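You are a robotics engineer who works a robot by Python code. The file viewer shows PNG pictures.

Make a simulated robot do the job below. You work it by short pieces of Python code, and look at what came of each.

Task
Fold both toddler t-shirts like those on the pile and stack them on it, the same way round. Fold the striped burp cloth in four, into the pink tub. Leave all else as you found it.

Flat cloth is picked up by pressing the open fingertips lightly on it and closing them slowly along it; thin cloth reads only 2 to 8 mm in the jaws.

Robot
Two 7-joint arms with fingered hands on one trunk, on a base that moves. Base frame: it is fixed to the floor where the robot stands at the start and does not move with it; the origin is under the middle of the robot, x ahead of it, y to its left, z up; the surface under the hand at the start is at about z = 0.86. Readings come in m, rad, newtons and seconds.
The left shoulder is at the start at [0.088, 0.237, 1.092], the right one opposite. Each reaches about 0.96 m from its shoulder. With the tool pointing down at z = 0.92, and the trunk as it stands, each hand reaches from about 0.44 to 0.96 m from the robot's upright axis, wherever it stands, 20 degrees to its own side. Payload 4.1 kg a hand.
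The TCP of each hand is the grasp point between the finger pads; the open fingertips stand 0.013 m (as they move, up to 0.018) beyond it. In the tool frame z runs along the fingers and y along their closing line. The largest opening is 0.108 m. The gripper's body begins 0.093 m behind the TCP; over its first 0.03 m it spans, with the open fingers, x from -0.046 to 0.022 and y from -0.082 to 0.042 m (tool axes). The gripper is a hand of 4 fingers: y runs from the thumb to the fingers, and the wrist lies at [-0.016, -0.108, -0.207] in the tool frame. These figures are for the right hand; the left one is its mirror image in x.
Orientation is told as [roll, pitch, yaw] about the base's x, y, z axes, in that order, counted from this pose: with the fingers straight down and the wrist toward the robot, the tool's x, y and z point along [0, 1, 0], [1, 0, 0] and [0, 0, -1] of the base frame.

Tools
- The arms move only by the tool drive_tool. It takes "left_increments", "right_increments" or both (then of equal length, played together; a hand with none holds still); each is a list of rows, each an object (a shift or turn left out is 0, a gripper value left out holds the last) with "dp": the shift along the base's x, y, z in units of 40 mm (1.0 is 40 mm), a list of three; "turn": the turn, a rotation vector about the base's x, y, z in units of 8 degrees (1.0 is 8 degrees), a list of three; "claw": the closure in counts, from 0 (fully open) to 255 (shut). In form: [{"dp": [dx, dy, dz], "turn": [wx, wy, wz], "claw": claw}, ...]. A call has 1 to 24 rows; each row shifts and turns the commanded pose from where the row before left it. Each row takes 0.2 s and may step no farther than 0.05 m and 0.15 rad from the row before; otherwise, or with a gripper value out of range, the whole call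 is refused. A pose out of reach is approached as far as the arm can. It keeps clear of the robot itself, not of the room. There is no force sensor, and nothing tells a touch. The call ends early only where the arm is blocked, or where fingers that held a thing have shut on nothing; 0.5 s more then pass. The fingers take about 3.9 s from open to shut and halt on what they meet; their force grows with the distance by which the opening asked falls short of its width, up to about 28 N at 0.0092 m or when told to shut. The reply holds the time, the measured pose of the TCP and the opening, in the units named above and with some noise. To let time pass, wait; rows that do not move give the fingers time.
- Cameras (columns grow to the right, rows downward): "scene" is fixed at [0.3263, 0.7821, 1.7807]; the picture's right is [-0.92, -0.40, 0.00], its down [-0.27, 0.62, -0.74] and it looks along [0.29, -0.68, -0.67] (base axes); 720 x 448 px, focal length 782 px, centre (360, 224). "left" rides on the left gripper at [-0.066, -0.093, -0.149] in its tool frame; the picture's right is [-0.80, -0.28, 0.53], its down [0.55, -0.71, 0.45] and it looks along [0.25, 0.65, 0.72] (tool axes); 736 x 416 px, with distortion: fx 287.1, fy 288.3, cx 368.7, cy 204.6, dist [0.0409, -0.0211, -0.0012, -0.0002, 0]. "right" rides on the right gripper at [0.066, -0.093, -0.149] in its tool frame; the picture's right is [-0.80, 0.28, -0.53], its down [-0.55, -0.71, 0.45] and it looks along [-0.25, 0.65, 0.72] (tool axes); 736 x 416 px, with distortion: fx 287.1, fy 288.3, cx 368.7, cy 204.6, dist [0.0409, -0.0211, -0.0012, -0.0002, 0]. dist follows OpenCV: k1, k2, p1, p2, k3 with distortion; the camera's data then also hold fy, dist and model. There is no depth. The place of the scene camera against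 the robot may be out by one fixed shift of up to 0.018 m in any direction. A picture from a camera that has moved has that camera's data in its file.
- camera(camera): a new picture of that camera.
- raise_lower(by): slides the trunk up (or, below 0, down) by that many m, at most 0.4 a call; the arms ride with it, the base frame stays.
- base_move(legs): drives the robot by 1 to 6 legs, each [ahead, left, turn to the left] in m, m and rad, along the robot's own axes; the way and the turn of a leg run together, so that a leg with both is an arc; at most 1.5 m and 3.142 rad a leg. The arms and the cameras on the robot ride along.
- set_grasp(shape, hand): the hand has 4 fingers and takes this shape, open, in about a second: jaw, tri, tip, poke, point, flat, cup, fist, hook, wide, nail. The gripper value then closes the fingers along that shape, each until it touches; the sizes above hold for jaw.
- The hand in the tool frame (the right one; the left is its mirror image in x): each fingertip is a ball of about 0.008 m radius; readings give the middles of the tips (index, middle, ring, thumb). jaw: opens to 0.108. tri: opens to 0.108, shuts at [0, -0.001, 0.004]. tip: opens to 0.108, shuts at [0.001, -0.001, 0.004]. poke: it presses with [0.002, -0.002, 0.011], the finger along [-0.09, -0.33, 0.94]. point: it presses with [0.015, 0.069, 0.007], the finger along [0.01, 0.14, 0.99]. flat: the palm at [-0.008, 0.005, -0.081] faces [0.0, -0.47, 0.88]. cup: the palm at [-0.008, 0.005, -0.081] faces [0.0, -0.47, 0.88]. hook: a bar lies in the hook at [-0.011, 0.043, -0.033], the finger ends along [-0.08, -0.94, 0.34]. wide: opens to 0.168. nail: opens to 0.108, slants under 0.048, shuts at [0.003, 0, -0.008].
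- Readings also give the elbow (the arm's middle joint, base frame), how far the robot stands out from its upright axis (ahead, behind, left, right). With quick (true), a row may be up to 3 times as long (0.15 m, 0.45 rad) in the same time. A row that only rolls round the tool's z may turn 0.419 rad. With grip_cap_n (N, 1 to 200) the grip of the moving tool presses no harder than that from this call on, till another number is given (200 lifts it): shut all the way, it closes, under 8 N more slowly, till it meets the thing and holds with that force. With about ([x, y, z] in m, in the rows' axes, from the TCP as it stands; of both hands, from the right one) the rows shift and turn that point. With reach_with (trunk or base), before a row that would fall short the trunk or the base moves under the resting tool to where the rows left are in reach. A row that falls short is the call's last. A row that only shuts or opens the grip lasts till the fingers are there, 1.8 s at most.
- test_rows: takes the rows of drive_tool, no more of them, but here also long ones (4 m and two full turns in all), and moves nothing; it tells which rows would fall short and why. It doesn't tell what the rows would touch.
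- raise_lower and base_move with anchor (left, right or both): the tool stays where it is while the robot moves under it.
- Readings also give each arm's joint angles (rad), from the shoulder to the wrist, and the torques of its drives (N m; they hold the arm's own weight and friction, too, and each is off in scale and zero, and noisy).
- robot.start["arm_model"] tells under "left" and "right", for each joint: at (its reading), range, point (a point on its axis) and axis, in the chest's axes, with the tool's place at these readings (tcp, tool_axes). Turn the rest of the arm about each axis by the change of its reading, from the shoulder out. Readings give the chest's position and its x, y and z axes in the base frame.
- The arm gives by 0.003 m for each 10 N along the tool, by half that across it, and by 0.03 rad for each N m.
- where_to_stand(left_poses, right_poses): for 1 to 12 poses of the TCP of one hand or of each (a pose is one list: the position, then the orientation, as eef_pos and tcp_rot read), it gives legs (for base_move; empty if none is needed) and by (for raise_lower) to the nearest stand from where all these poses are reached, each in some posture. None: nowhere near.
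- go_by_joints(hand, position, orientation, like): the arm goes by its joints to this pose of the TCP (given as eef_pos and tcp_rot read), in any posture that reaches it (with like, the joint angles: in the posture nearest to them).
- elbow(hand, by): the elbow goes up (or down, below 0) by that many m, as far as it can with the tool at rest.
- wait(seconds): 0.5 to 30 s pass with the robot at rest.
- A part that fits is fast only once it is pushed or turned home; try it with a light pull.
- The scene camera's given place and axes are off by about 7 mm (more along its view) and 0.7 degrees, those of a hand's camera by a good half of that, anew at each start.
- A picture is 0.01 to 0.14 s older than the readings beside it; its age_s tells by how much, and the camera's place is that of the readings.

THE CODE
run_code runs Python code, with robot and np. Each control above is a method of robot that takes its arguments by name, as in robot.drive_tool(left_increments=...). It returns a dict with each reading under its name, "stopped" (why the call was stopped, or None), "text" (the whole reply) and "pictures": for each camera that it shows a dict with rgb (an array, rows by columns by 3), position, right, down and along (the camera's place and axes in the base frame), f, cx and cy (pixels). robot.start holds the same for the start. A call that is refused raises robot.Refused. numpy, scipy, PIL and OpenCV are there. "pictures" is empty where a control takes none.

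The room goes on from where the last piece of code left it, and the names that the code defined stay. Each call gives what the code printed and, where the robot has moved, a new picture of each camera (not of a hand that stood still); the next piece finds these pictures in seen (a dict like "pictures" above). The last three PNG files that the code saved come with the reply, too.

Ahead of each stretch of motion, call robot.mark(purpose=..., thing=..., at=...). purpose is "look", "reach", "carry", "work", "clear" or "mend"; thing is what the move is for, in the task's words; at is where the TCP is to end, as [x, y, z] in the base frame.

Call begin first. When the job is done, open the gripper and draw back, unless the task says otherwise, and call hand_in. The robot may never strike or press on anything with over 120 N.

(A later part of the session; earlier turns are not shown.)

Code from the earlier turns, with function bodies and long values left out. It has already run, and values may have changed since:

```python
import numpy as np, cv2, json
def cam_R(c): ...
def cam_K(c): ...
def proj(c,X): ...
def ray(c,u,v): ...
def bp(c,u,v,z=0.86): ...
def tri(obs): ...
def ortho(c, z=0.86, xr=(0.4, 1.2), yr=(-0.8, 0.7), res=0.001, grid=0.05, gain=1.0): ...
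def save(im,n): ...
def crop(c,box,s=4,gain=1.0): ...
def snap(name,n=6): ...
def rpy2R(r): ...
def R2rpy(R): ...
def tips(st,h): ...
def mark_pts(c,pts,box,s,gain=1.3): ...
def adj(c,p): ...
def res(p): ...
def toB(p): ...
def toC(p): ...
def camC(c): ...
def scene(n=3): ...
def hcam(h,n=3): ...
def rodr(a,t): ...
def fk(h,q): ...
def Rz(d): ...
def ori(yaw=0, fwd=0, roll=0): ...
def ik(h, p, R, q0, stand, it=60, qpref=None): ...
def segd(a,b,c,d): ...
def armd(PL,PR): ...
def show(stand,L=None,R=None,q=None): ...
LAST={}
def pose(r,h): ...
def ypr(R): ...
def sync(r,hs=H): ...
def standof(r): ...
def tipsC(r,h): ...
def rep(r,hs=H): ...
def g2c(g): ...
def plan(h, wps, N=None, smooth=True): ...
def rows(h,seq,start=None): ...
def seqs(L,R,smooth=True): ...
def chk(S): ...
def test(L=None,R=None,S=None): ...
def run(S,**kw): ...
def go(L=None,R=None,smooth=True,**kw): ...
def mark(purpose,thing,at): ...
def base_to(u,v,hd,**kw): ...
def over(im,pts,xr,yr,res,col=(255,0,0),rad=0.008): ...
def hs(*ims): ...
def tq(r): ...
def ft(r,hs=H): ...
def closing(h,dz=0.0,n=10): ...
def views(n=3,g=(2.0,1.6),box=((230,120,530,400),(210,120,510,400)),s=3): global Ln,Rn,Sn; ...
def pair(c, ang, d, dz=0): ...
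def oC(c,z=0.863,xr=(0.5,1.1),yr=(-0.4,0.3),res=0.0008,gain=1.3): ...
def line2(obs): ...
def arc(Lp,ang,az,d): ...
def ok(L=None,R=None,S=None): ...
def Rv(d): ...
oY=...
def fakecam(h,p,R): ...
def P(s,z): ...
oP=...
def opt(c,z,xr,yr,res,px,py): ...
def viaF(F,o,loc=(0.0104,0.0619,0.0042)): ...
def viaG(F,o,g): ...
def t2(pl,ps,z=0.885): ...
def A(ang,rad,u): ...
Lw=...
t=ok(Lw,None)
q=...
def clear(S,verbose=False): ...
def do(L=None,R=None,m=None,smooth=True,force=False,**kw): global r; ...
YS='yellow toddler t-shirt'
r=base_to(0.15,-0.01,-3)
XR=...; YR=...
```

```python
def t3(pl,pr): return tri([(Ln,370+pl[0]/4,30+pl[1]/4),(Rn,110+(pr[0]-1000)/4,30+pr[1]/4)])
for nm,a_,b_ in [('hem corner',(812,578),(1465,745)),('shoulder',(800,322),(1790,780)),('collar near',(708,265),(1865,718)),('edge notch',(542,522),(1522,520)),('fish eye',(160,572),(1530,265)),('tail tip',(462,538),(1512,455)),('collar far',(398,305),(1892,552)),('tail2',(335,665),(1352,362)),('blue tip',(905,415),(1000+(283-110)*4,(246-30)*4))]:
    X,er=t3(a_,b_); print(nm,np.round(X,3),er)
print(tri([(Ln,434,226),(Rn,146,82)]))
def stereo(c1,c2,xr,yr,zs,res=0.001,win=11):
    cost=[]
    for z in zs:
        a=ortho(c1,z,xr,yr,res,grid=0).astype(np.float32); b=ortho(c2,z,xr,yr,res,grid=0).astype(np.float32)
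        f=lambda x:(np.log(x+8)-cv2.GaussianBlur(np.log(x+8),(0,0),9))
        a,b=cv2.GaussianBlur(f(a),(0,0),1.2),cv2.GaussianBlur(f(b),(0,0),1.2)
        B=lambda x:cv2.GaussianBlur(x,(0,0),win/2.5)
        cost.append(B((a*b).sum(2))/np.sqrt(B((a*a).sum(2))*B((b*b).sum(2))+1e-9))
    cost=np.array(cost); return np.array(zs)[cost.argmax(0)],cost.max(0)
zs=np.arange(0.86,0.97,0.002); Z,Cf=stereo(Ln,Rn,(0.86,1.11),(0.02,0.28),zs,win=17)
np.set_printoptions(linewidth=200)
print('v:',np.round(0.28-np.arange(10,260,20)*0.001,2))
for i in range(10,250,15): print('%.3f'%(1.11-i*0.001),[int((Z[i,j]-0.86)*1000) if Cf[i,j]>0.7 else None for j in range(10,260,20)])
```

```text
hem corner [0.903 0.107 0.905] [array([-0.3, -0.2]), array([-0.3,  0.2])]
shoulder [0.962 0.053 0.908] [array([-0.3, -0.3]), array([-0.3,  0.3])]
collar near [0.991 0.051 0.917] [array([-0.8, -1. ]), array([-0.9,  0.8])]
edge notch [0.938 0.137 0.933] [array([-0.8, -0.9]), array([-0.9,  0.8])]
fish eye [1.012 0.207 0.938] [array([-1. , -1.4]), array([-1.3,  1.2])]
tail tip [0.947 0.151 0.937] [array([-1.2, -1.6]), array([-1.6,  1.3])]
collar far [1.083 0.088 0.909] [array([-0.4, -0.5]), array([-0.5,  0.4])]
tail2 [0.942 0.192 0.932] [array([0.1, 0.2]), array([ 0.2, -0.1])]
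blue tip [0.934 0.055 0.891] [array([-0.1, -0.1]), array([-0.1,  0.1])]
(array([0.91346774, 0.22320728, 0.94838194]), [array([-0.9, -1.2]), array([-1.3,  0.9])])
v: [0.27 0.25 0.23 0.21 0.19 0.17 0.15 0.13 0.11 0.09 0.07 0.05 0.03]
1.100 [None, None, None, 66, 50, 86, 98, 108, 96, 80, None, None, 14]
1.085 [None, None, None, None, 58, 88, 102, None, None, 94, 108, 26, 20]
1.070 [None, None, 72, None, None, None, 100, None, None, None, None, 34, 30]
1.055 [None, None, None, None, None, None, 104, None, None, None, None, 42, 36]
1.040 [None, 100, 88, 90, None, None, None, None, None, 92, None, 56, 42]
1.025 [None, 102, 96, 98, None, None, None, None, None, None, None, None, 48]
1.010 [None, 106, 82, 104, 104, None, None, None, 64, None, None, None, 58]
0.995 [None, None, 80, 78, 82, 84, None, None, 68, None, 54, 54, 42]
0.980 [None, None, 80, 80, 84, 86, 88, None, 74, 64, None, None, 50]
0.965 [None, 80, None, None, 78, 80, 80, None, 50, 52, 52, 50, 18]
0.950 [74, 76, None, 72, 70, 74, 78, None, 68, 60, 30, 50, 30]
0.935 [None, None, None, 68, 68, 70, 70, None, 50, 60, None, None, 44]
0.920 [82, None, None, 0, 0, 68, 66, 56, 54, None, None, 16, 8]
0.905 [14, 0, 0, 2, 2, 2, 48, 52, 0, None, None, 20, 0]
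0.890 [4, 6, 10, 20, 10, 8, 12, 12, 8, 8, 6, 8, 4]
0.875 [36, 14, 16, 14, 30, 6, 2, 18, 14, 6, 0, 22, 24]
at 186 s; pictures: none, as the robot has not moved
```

```python
if do(None,[(7,(0.94,0.075,0.955),(8,20,0),0.05),(12,(0.953,0.087,0.919),None,None)],('mend',YS)):
    A1=hcam('left')
    do(None,[(8,(0.95,0.087,0.919),(8,22,0),0.013),(9,None,None,0.0),(12,None,None,0.0)],smooth=False); ft(r,['right']); views(4)
    save(hs(crop(A1,(370,30,650,300),3,1.5),crop(Ln,(370,30,650,300),3,1.5)),'h.png'); save(crop(Rn,(150,60,450,360),3,2),'c.png')
```

```text
t 188.7 stopped: None stand [ 0.151 -0.011 -2.95   1.195]
  right [0.953  0.086  0.9195] [ 8.  19.9 -0.4] d [ 0.  -1.   0.5] gap 0.0487 tipz [0.9184 0.9198 0.9231 0.8986] q [ 1.4   0.25 -1.22  1.06 -2.64  0.98 -1.97] elb [ 0.61 -0.24  1.15]
t 192.0 stopped: None stand [ 0.151 -0.011 -2.95   1.195]
  right [0.9505 0.0864 0.9184] [ 7.9 22.1 -0.2] d [ 0.5 -0.6 -0.6] gap 0.0061 tipz [0.9104 0.9118 0.9124 0.9116] q [ 1.4   0.26 -1.23  1.1  -2.7   0.99 -1.92] elb [ 0.61 -0.24  1.14]
  tips right [[0.0097, 0.0125, 0.005], [-0.0104, 0.0096, 0.0024], [-0.0275, 0.0076, 0.001], [0.0031, 0.001, -0.0009]]
at 193 s; pictures: scene, right, h.png, c.png
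```

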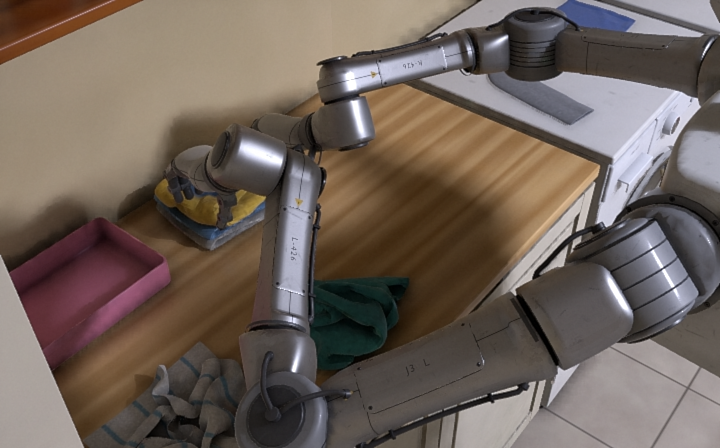

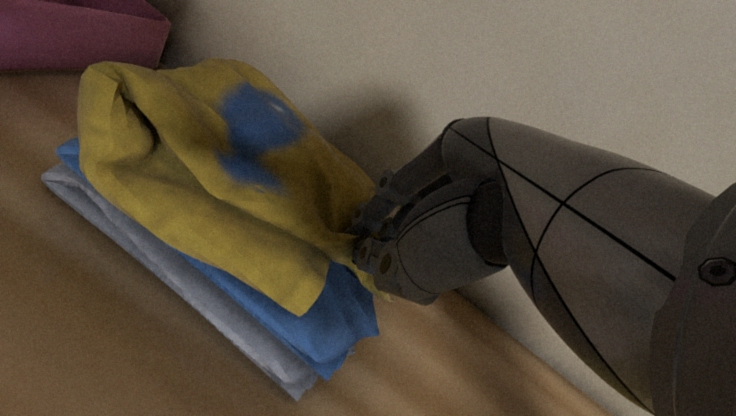

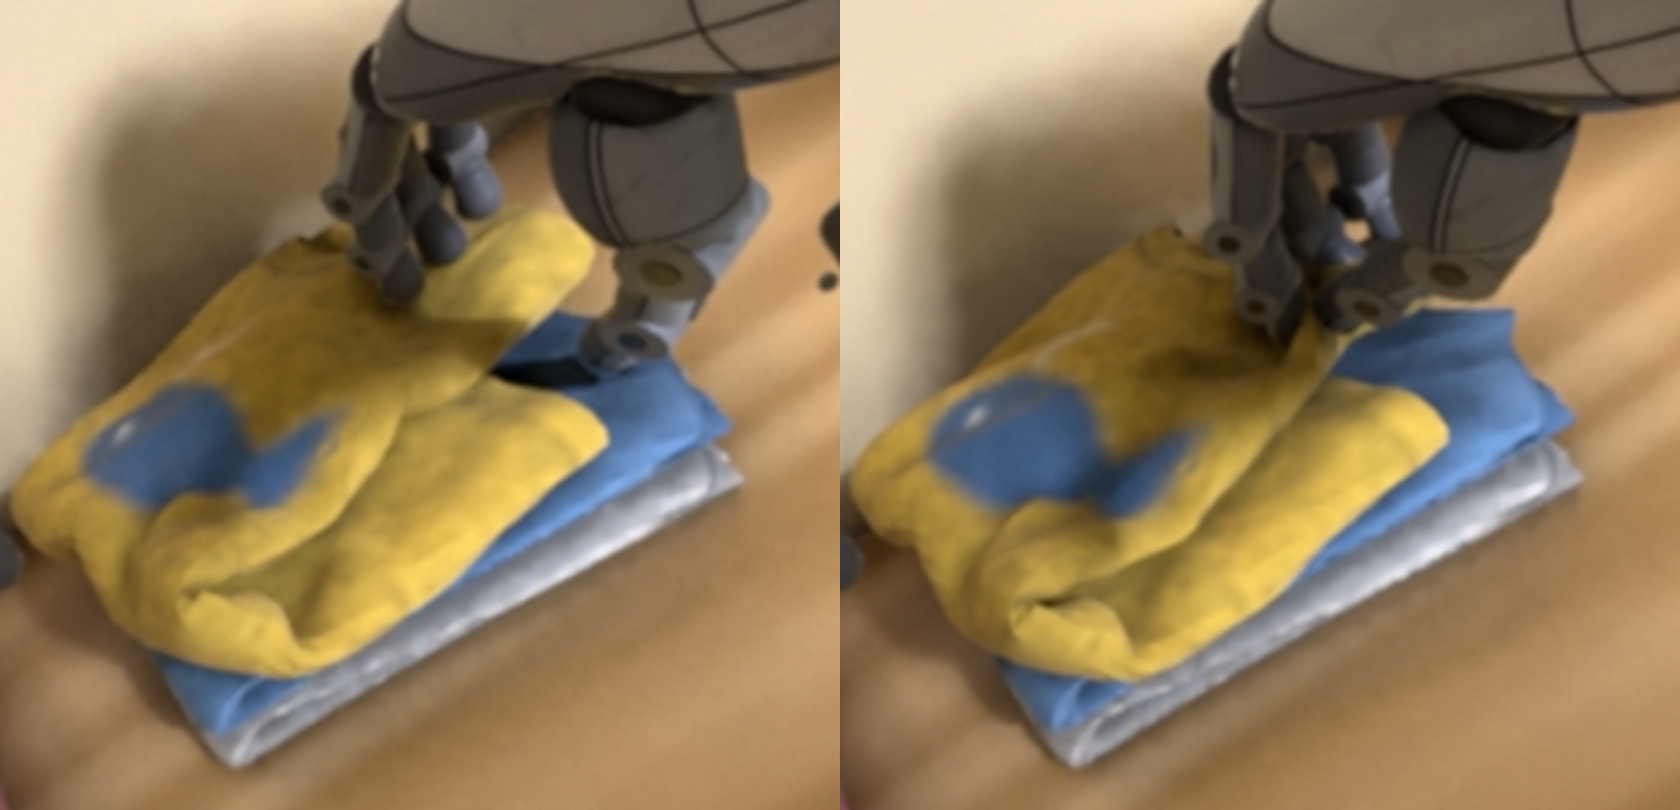

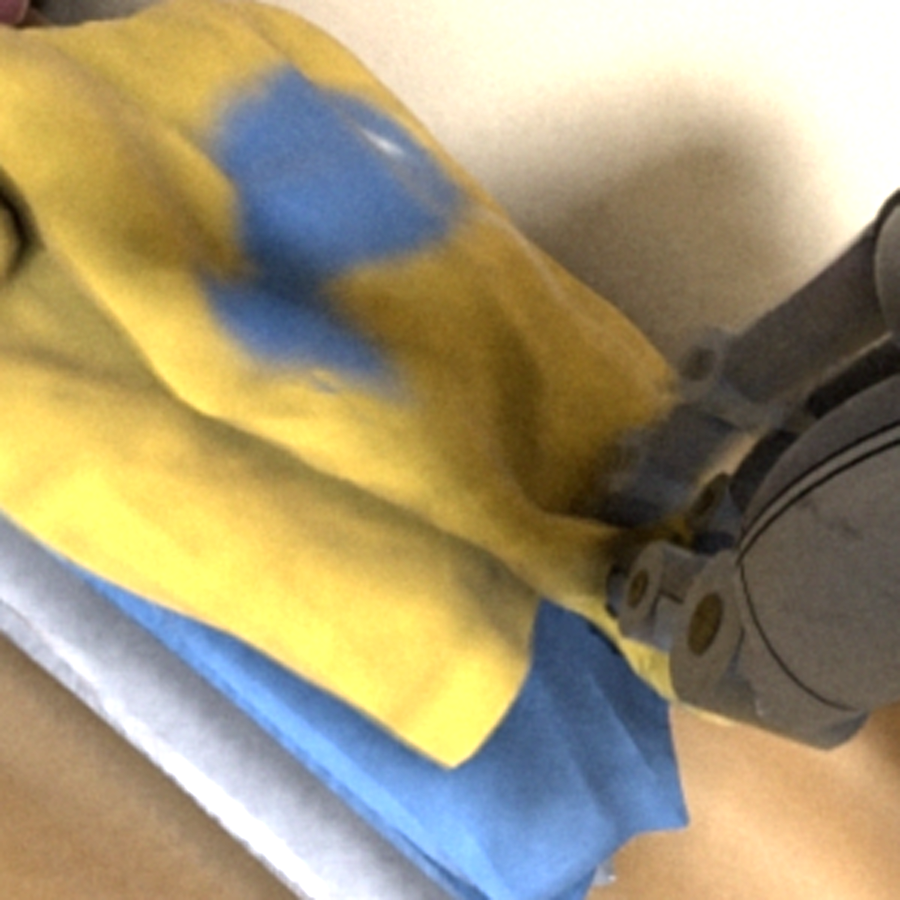

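```python
if do(None,[(3,(0.943,0.086,0.935),(6,22,0),None),(10,(0.897,0.085,0.93),(-3,24,0),None),(12,(0.894,0.085,0.918),None,None)],('mend',YS)):
    views(4); save(hs(oP(Ln,1.5,0.92,XR,YR),oP(Rn,1.9,0.92,XR,YR)),'h.png'); save(hs(crop(Ln,(370,30,650,300),3,1.5),crop(Rn,(50,30,400,300),3,2)),'c.png')
```

```text
t 198.2 stopped: None stand [ 0.151 -0.011 -2.95   1.191]
  right [0.893  0.0844 0.9181] [-3.1 23.8 -0.1] d [-1.  -0.6  0.1] gap 0.002 tipz [0.9098 0.91   0.9113 0.9124] q [ 1.57  0.25 -1.52  1.3  -2.62  1.26 -1.46] elb [ 0.62 -0.22  1.2 ]
at 198 s; pictures: scene, right, h.png, c.png
```

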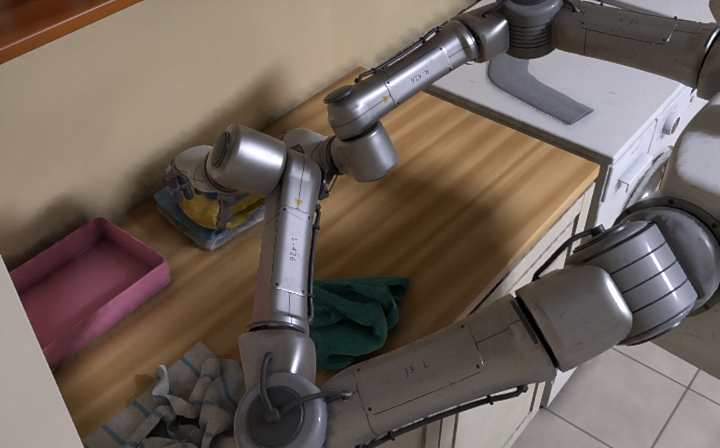

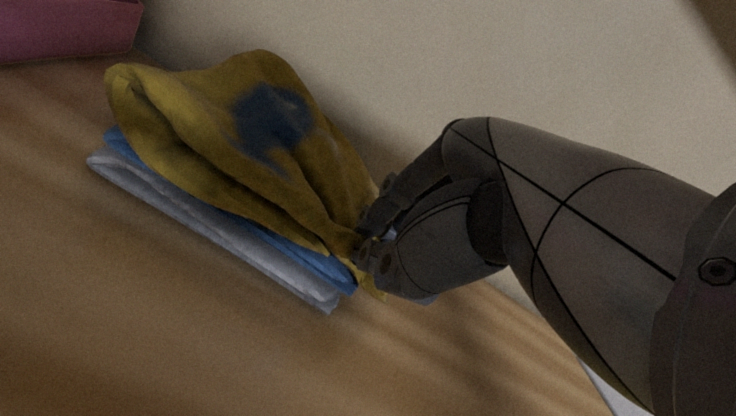

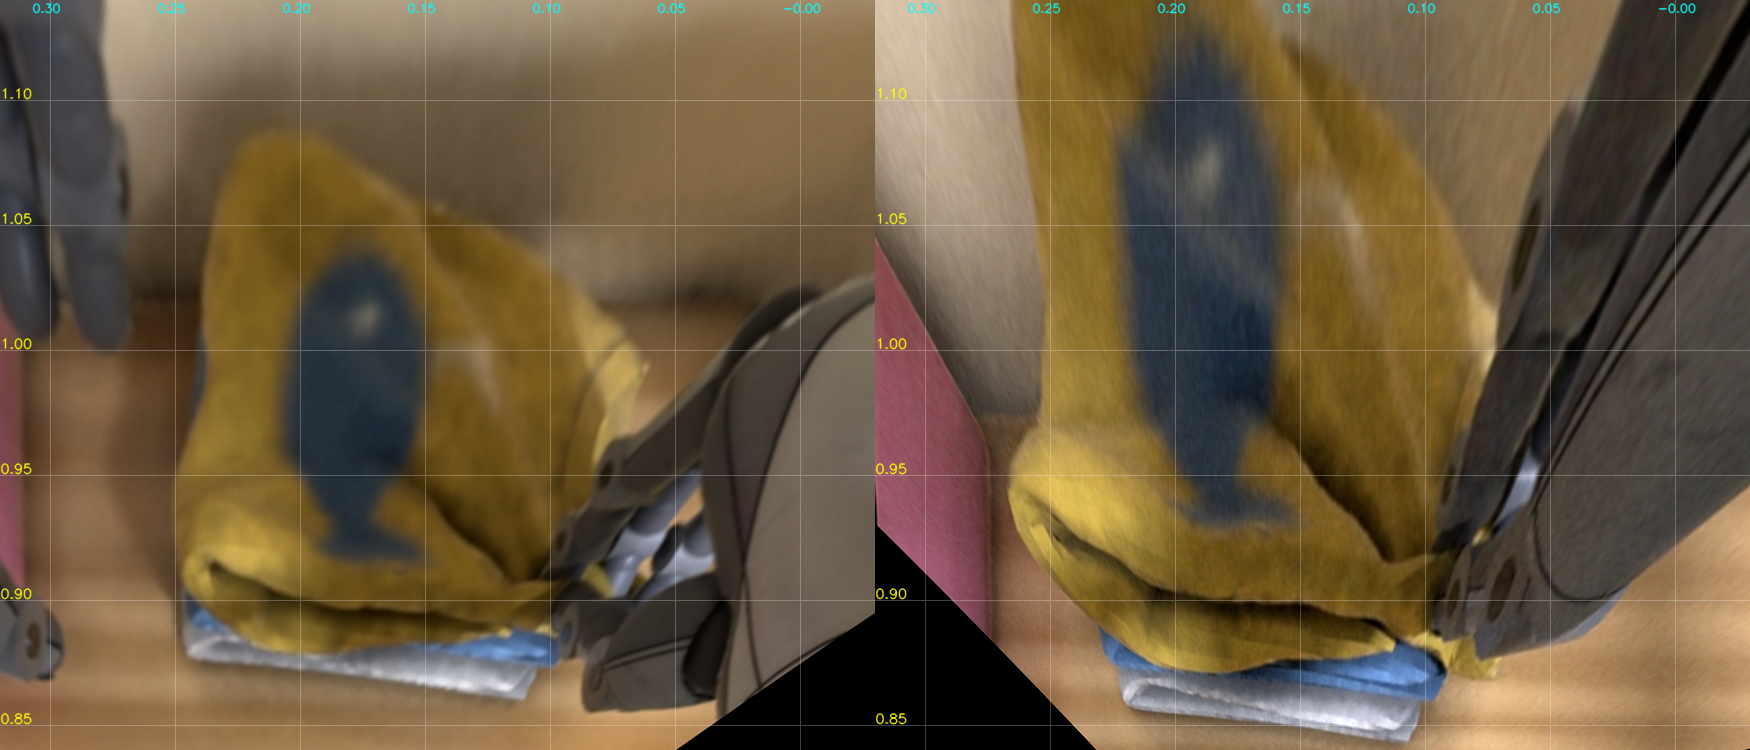

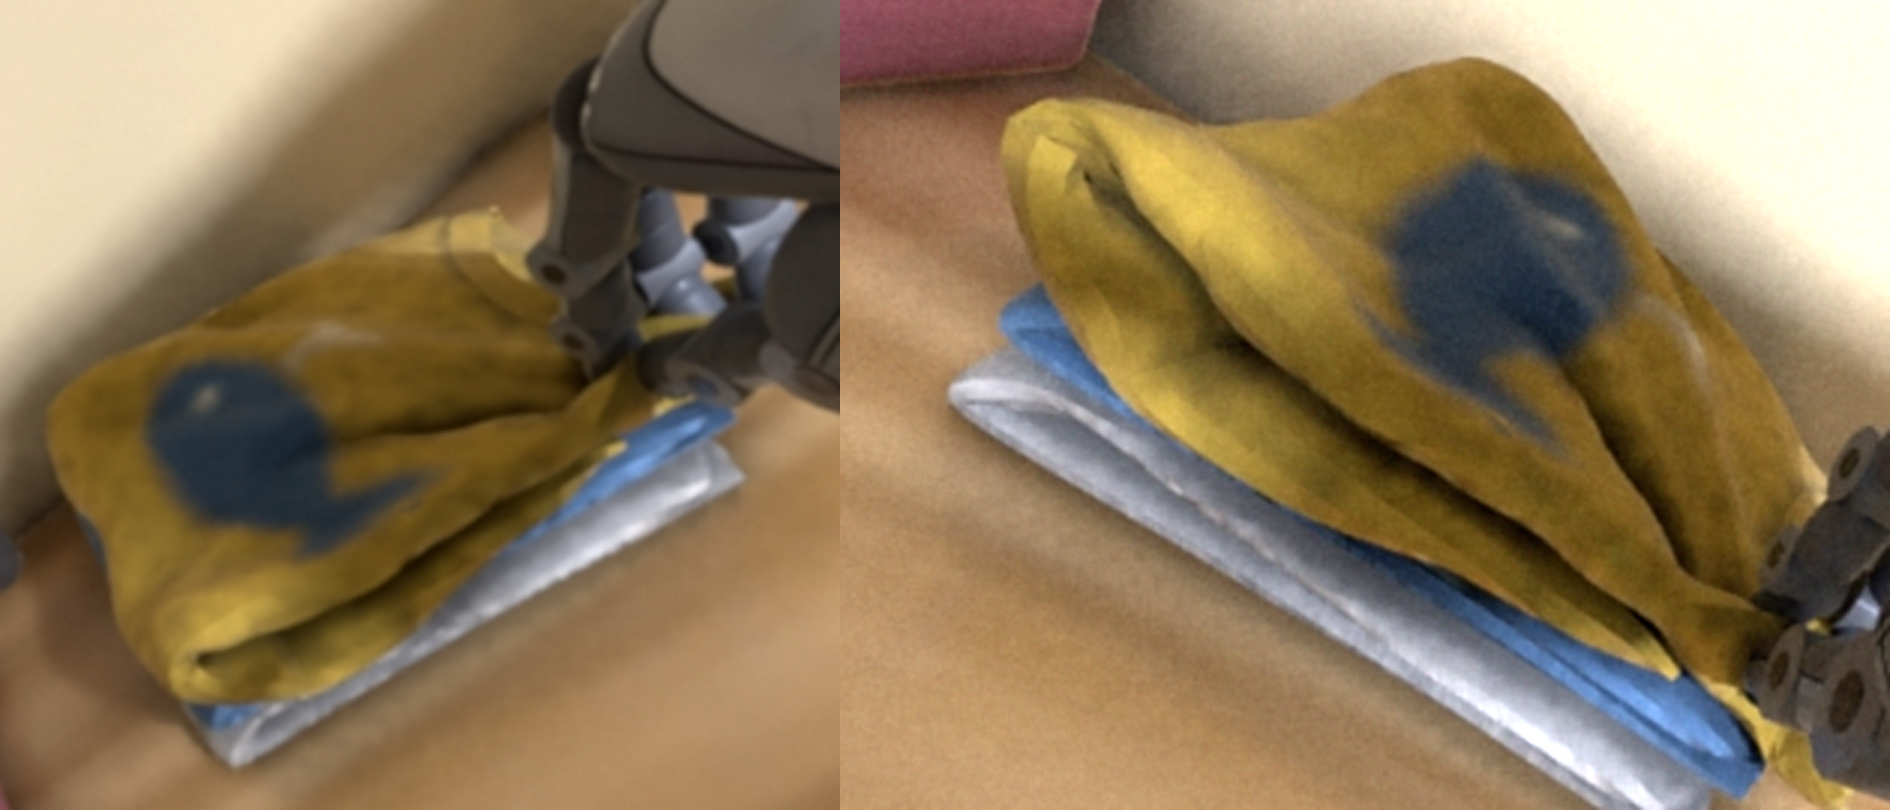

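```python
if do(None,[(3,(0.905,0.085,0.917),(-3,20,0),None),(8,(0.903,0.085,0.922),(-3,18,0),0.03),(11,(0.895,0.08,0.945),(0,15,0),0.04),(19,(0.87,0.0,1.0),(12,12,0),0.06)],('mend',YS)):
    views(5); save(hs(oP(Ln,1.5,0.925,XR,YR),oP(Rn,1.9,0.925,XR,YR)),'h.png'); save(hs(crop(Ln,(370,30,650,300),3,1.5),crop(Rn,(80,30,380,300),3,2)),'c.png')
```

```text
t 202.5 stopped: None stand [ 0.151 -0.011 -2.95   1.191]
  right [ 8.6930e-01 -1.0000e-03  1.0003e+00] [11.7 12.4  0.1] d [-0.7 -1.   0.3] gap 0.0586 tipz [0.9955 0.9959 1.0006 0.9812] q [ 1.62  0.63 -1.42  1.52 -2.23  1.02 -1.92] elb [ 0.6  -0.35  1.26]
at 202 s; pictures: scene, right, h.png, c.png
```

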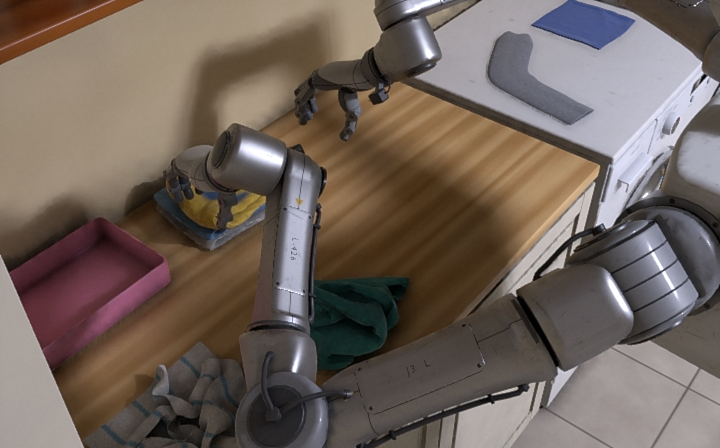

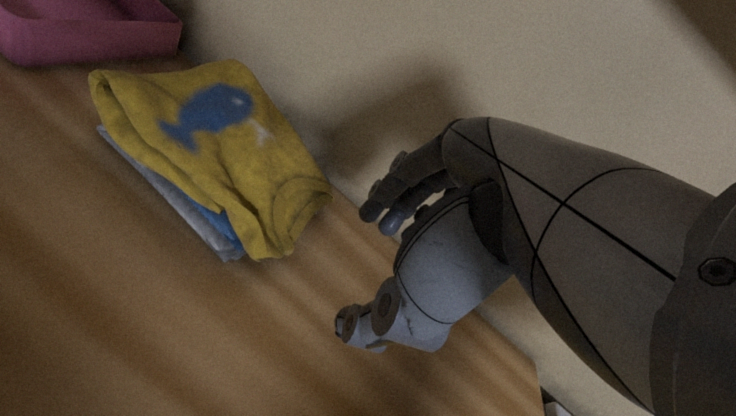

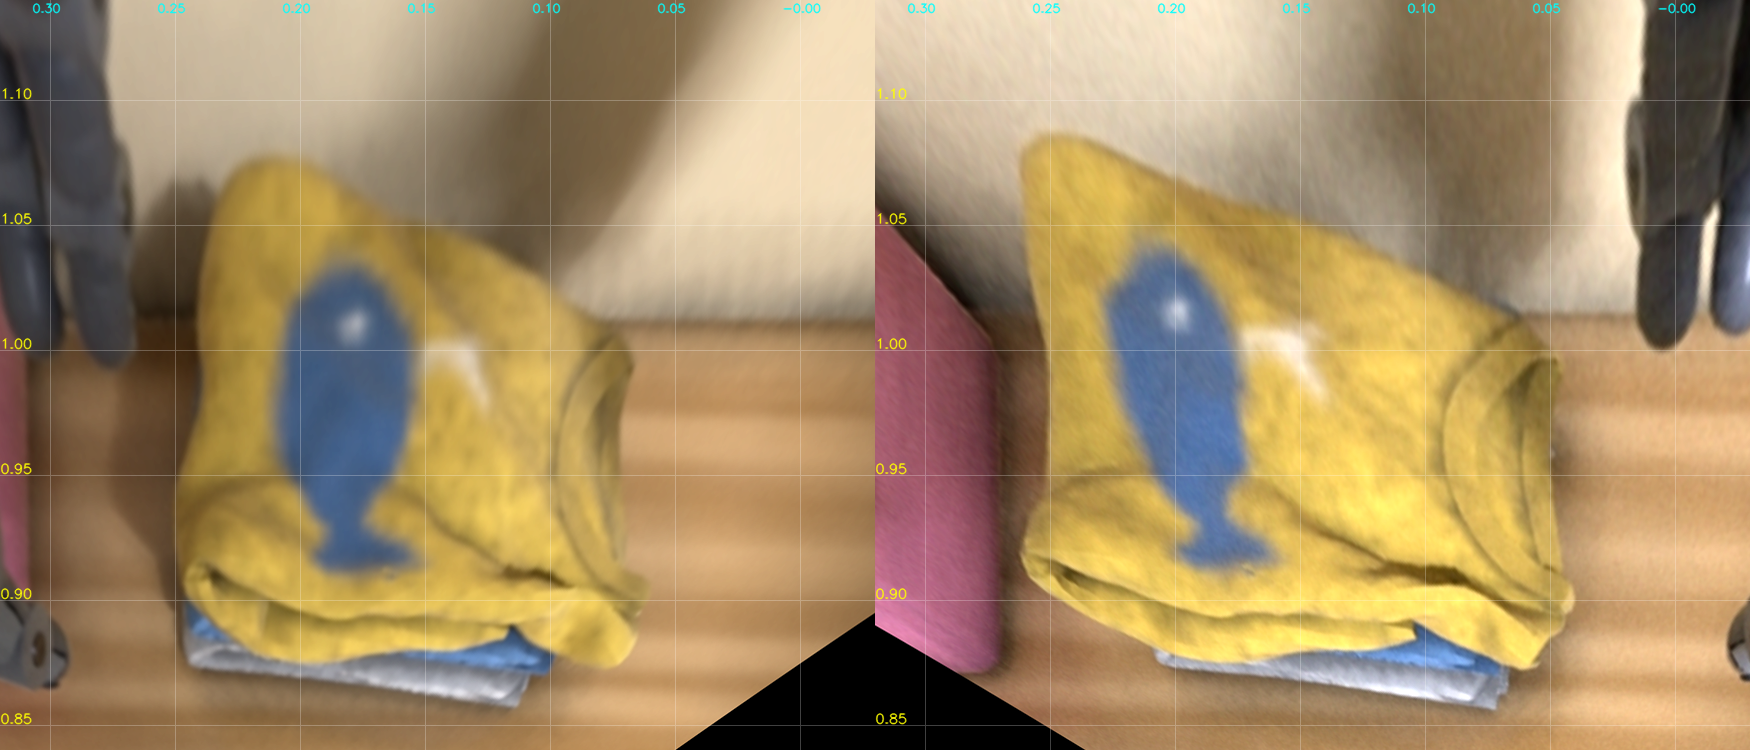

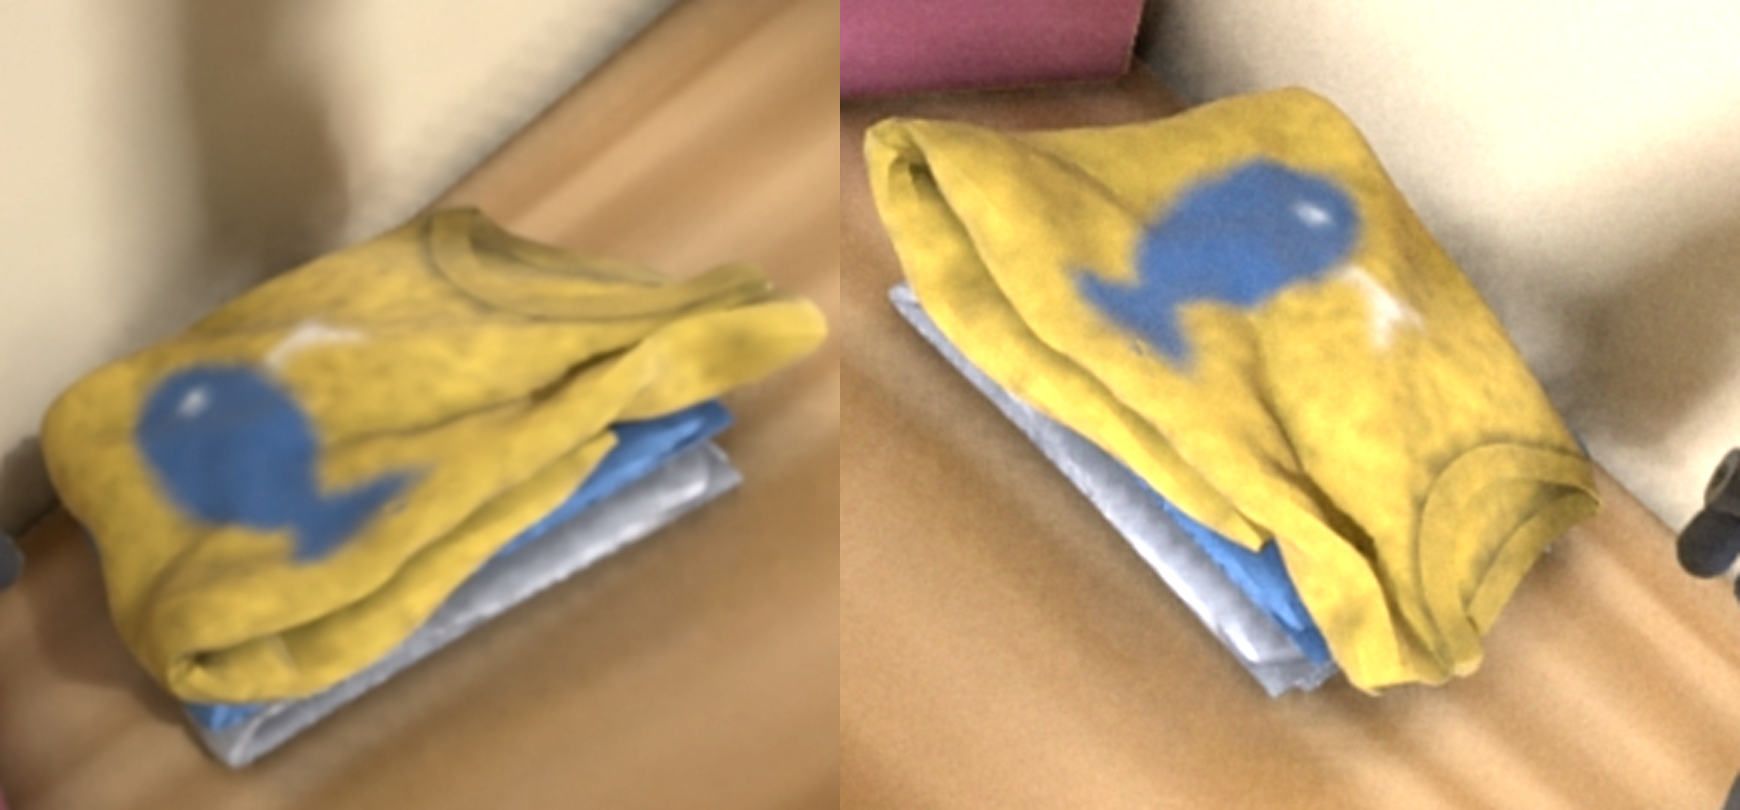

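```python
views(60)
import inspect
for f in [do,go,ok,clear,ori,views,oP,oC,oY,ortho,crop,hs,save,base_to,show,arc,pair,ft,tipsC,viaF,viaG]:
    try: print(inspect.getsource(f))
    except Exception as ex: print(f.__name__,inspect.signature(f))
save(S60['rgb'] if isinstance(S60,dict) else S60.rgb,'s.png') if False else None
print(type(S60), S60.keys() if isinstance(S60,dict) else '')
```

```text
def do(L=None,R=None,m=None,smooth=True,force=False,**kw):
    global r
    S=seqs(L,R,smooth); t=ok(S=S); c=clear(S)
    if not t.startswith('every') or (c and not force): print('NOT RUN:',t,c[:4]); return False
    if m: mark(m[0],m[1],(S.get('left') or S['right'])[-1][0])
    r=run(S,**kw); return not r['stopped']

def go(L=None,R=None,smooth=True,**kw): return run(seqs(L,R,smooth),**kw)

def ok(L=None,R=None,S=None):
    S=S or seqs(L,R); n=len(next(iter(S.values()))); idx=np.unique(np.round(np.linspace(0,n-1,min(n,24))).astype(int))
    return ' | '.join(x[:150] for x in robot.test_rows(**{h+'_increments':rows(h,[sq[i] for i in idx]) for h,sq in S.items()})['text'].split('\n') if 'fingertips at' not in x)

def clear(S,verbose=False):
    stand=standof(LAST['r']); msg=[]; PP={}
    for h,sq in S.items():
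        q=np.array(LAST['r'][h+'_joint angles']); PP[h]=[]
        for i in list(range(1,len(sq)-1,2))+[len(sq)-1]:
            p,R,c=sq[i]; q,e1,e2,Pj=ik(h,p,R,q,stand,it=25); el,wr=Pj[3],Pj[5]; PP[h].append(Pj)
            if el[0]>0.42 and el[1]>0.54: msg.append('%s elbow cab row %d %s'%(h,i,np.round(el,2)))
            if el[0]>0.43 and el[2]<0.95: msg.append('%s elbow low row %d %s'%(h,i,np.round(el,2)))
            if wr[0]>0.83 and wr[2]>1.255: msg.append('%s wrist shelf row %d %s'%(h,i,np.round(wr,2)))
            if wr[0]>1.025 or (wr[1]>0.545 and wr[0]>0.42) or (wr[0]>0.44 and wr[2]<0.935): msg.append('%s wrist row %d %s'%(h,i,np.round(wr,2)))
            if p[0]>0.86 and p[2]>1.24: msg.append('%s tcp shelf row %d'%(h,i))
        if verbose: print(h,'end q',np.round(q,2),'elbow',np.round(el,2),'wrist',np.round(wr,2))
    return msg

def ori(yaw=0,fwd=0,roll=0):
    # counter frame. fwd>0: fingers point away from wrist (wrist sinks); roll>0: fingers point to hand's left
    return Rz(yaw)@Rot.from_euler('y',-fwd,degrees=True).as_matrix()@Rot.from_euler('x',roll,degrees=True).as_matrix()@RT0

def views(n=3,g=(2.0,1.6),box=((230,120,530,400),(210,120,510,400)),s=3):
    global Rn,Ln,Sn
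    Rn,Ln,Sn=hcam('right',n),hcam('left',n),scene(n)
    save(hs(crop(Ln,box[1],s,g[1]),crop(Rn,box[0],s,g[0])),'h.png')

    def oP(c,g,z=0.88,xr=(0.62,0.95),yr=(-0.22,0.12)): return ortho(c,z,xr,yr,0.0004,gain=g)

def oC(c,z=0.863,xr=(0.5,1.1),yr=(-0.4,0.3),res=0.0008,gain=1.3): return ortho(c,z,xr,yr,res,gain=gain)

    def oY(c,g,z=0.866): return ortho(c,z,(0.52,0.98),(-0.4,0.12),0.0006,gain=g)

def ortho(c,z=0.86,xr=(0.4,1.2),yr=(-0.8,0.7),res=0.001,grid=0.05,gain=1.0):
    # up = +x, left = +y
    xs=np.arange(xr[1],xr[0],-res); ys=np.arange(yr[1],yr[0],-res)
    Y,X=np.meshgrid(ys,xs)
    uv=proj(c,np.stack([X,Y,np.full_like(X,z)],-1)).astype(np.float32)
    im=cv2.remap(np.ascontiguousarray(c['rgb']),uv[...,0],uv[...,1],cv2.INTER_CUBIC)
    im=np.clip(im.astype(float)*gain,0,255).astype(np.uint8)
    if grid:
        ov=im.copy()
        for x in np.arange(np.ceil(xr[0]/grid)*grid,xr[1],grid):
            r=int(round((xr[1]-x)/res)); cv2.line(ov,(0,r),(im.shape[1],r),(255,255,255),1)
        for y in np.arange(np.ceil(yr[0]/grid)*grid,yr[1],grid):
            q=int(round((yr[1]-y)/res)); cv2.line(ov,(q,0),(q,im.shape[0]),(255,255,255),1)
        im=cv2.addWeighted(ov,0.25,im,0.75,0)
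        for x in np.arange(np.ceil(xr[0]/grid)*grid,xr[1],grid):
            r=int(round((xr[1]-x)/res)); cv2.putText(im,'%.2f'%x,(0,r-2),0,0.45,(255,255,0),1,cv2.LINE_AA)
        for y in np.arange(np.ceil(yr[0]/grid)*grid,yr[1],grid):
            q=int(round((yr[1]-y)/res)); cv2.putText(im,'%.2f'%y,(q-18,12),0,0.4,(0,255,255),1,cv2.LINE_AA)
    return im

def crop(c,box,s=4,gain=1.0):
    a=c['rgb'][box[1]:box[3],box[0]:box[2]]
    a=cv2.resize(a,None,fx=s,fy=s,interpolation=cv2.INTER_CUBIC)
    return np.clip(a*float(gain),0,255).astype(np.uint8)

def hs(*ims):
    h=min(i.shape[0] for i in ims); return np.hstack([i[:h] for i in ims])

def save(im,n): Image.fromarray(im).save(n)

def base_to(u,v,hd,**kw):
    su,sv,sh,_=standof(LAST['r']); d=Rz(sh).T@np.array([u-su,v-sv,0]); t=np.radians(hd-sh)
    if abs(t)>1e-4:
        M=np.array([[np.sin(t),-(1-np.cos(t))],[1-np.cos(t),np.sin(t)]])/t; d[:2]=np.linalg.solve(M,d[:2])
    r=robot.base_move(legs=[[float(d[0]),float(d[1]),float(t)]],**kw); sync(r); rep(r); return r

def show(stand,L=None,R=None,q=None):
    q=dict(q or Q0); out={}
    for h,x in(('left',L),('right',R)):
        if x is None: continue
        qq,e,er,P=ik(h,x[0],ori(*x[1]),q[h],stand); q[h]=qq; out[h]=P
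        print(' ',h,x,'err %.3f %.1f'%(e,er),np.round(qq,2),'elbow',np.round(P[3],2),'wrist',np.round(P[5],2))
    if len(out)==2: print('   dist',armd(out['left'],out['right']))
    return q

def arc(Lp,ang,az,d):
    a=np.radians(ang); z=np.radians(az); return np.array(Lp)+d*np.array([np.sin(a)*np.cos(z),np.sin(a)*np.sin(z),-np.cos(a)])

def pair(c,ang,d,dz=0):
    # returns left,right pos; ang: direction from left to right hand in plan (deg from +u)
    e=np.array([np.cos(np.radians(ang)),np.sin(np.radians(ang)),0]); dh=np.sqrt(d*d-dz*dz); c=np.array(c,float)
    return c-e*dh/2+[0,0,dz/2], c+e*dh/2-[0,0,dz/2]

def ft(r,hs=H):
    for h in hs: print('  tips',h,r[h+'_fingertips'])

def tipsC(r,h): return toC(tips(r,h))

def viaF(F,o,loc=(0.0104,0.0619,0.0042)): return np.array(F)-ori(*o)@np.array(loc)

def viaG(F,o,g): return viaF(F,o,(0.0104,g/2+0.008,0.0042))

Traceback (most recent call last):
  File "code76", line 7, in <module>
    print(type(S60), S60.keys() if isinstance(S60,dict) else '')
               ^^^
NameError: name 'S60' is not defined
at 202 s; pictures: h.png
```

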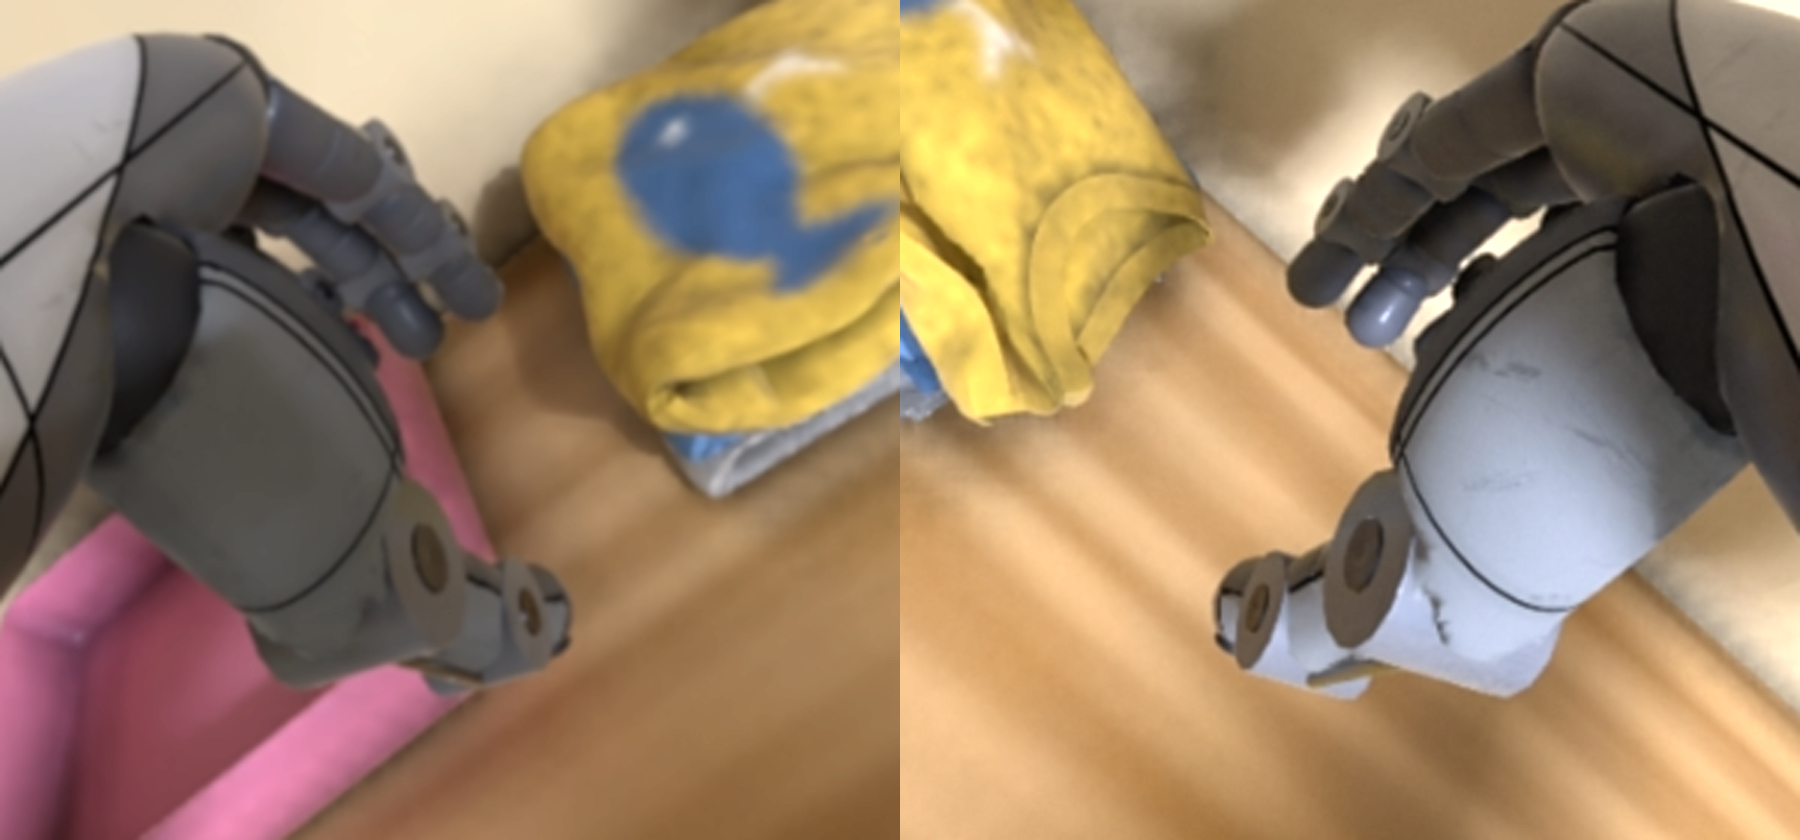

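```python
print(type(Sn),Sn.keys())
save(crop(Sn,(0,0,720,448),2,1.0),'s.png')
save(np.vstack([crop(Ln,(0,0,736,416),2,1.3),crop(Rn,(0,0,736,416),2,1.6)]),'h.png')
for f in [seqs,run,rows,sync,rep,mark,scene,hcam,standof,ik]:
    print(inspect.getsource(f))
```

```text
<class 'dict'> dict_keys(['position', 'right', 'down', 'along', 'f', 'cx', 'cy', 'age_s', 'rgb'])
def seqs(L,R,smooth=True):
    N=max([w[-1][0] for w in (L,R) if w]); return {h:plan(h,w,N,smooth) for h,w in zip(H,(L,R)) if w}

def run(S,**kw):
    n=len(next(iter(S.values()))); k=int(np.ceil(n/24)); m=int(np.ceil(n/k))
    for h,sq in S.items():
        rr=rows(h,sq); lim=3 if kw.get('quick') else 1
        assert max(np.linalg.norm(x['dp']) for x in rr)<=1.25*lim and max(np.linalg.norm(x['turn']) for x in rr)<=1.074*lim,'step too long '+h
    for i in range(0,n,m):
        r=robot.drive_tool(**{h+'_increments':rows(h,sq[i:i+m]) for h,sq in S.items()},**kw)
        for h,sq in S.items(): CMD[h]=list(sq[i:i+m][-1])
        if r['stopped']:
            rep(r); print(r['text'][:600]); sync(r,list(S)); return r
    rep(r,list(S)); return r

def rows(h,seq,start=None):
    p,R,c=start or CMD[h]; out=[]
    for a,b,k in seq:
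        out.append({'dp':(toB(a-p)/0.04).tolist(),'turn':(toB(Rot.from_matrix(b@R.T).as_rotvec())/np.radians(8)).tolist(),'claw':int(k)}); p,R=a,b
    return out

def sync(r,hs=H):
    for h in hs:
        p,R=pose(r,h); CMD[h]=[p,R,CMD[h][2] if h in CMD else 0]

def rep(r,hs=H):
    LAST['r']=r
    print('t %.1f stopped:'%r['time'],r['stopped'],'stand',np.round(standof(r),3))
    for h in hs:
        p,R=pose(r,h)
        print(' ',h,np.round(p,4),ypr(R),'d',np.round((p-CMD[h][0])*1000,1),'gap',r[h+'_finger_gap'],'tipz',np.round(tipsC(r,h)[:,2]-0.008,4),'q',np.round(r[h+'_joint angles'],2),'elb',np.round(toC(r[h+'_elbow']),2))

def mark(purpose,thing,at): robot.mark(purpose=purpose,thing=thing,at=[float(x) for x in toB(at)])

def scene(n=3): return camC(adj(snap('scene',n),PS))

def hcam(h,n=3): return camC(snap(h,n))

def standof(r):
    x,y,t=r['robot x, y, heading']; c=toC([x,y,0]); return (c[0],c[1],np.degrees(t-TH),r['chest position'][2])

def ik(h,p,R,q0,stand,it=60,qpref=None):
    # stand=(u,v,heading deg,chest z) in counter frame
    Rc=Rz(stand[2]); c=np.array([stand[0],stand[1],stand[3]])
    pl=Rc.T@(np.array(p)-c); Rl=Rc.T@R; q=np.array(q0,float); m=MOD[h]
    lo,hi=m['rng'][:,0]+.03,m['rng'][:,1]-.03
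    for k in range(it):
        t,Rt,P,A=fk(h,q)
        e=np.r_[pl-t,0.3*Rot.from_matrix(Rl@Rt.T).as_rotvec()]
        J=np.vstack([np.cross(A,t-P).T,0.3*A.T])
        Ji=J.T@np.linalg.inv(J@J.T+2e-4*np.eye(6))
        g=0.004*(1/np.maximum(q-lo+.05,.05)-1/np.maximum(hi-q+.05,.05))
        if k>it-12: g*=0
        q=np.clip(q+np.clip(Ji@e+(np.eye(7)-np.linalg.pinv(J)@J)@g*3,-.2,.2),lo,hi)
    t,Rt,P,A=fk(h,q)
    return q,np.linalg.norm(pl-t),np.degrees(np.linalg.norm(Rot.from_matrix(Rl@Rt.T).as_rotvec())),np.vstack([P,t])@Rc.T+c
at 202 s; pictures: s.png, h.png
```

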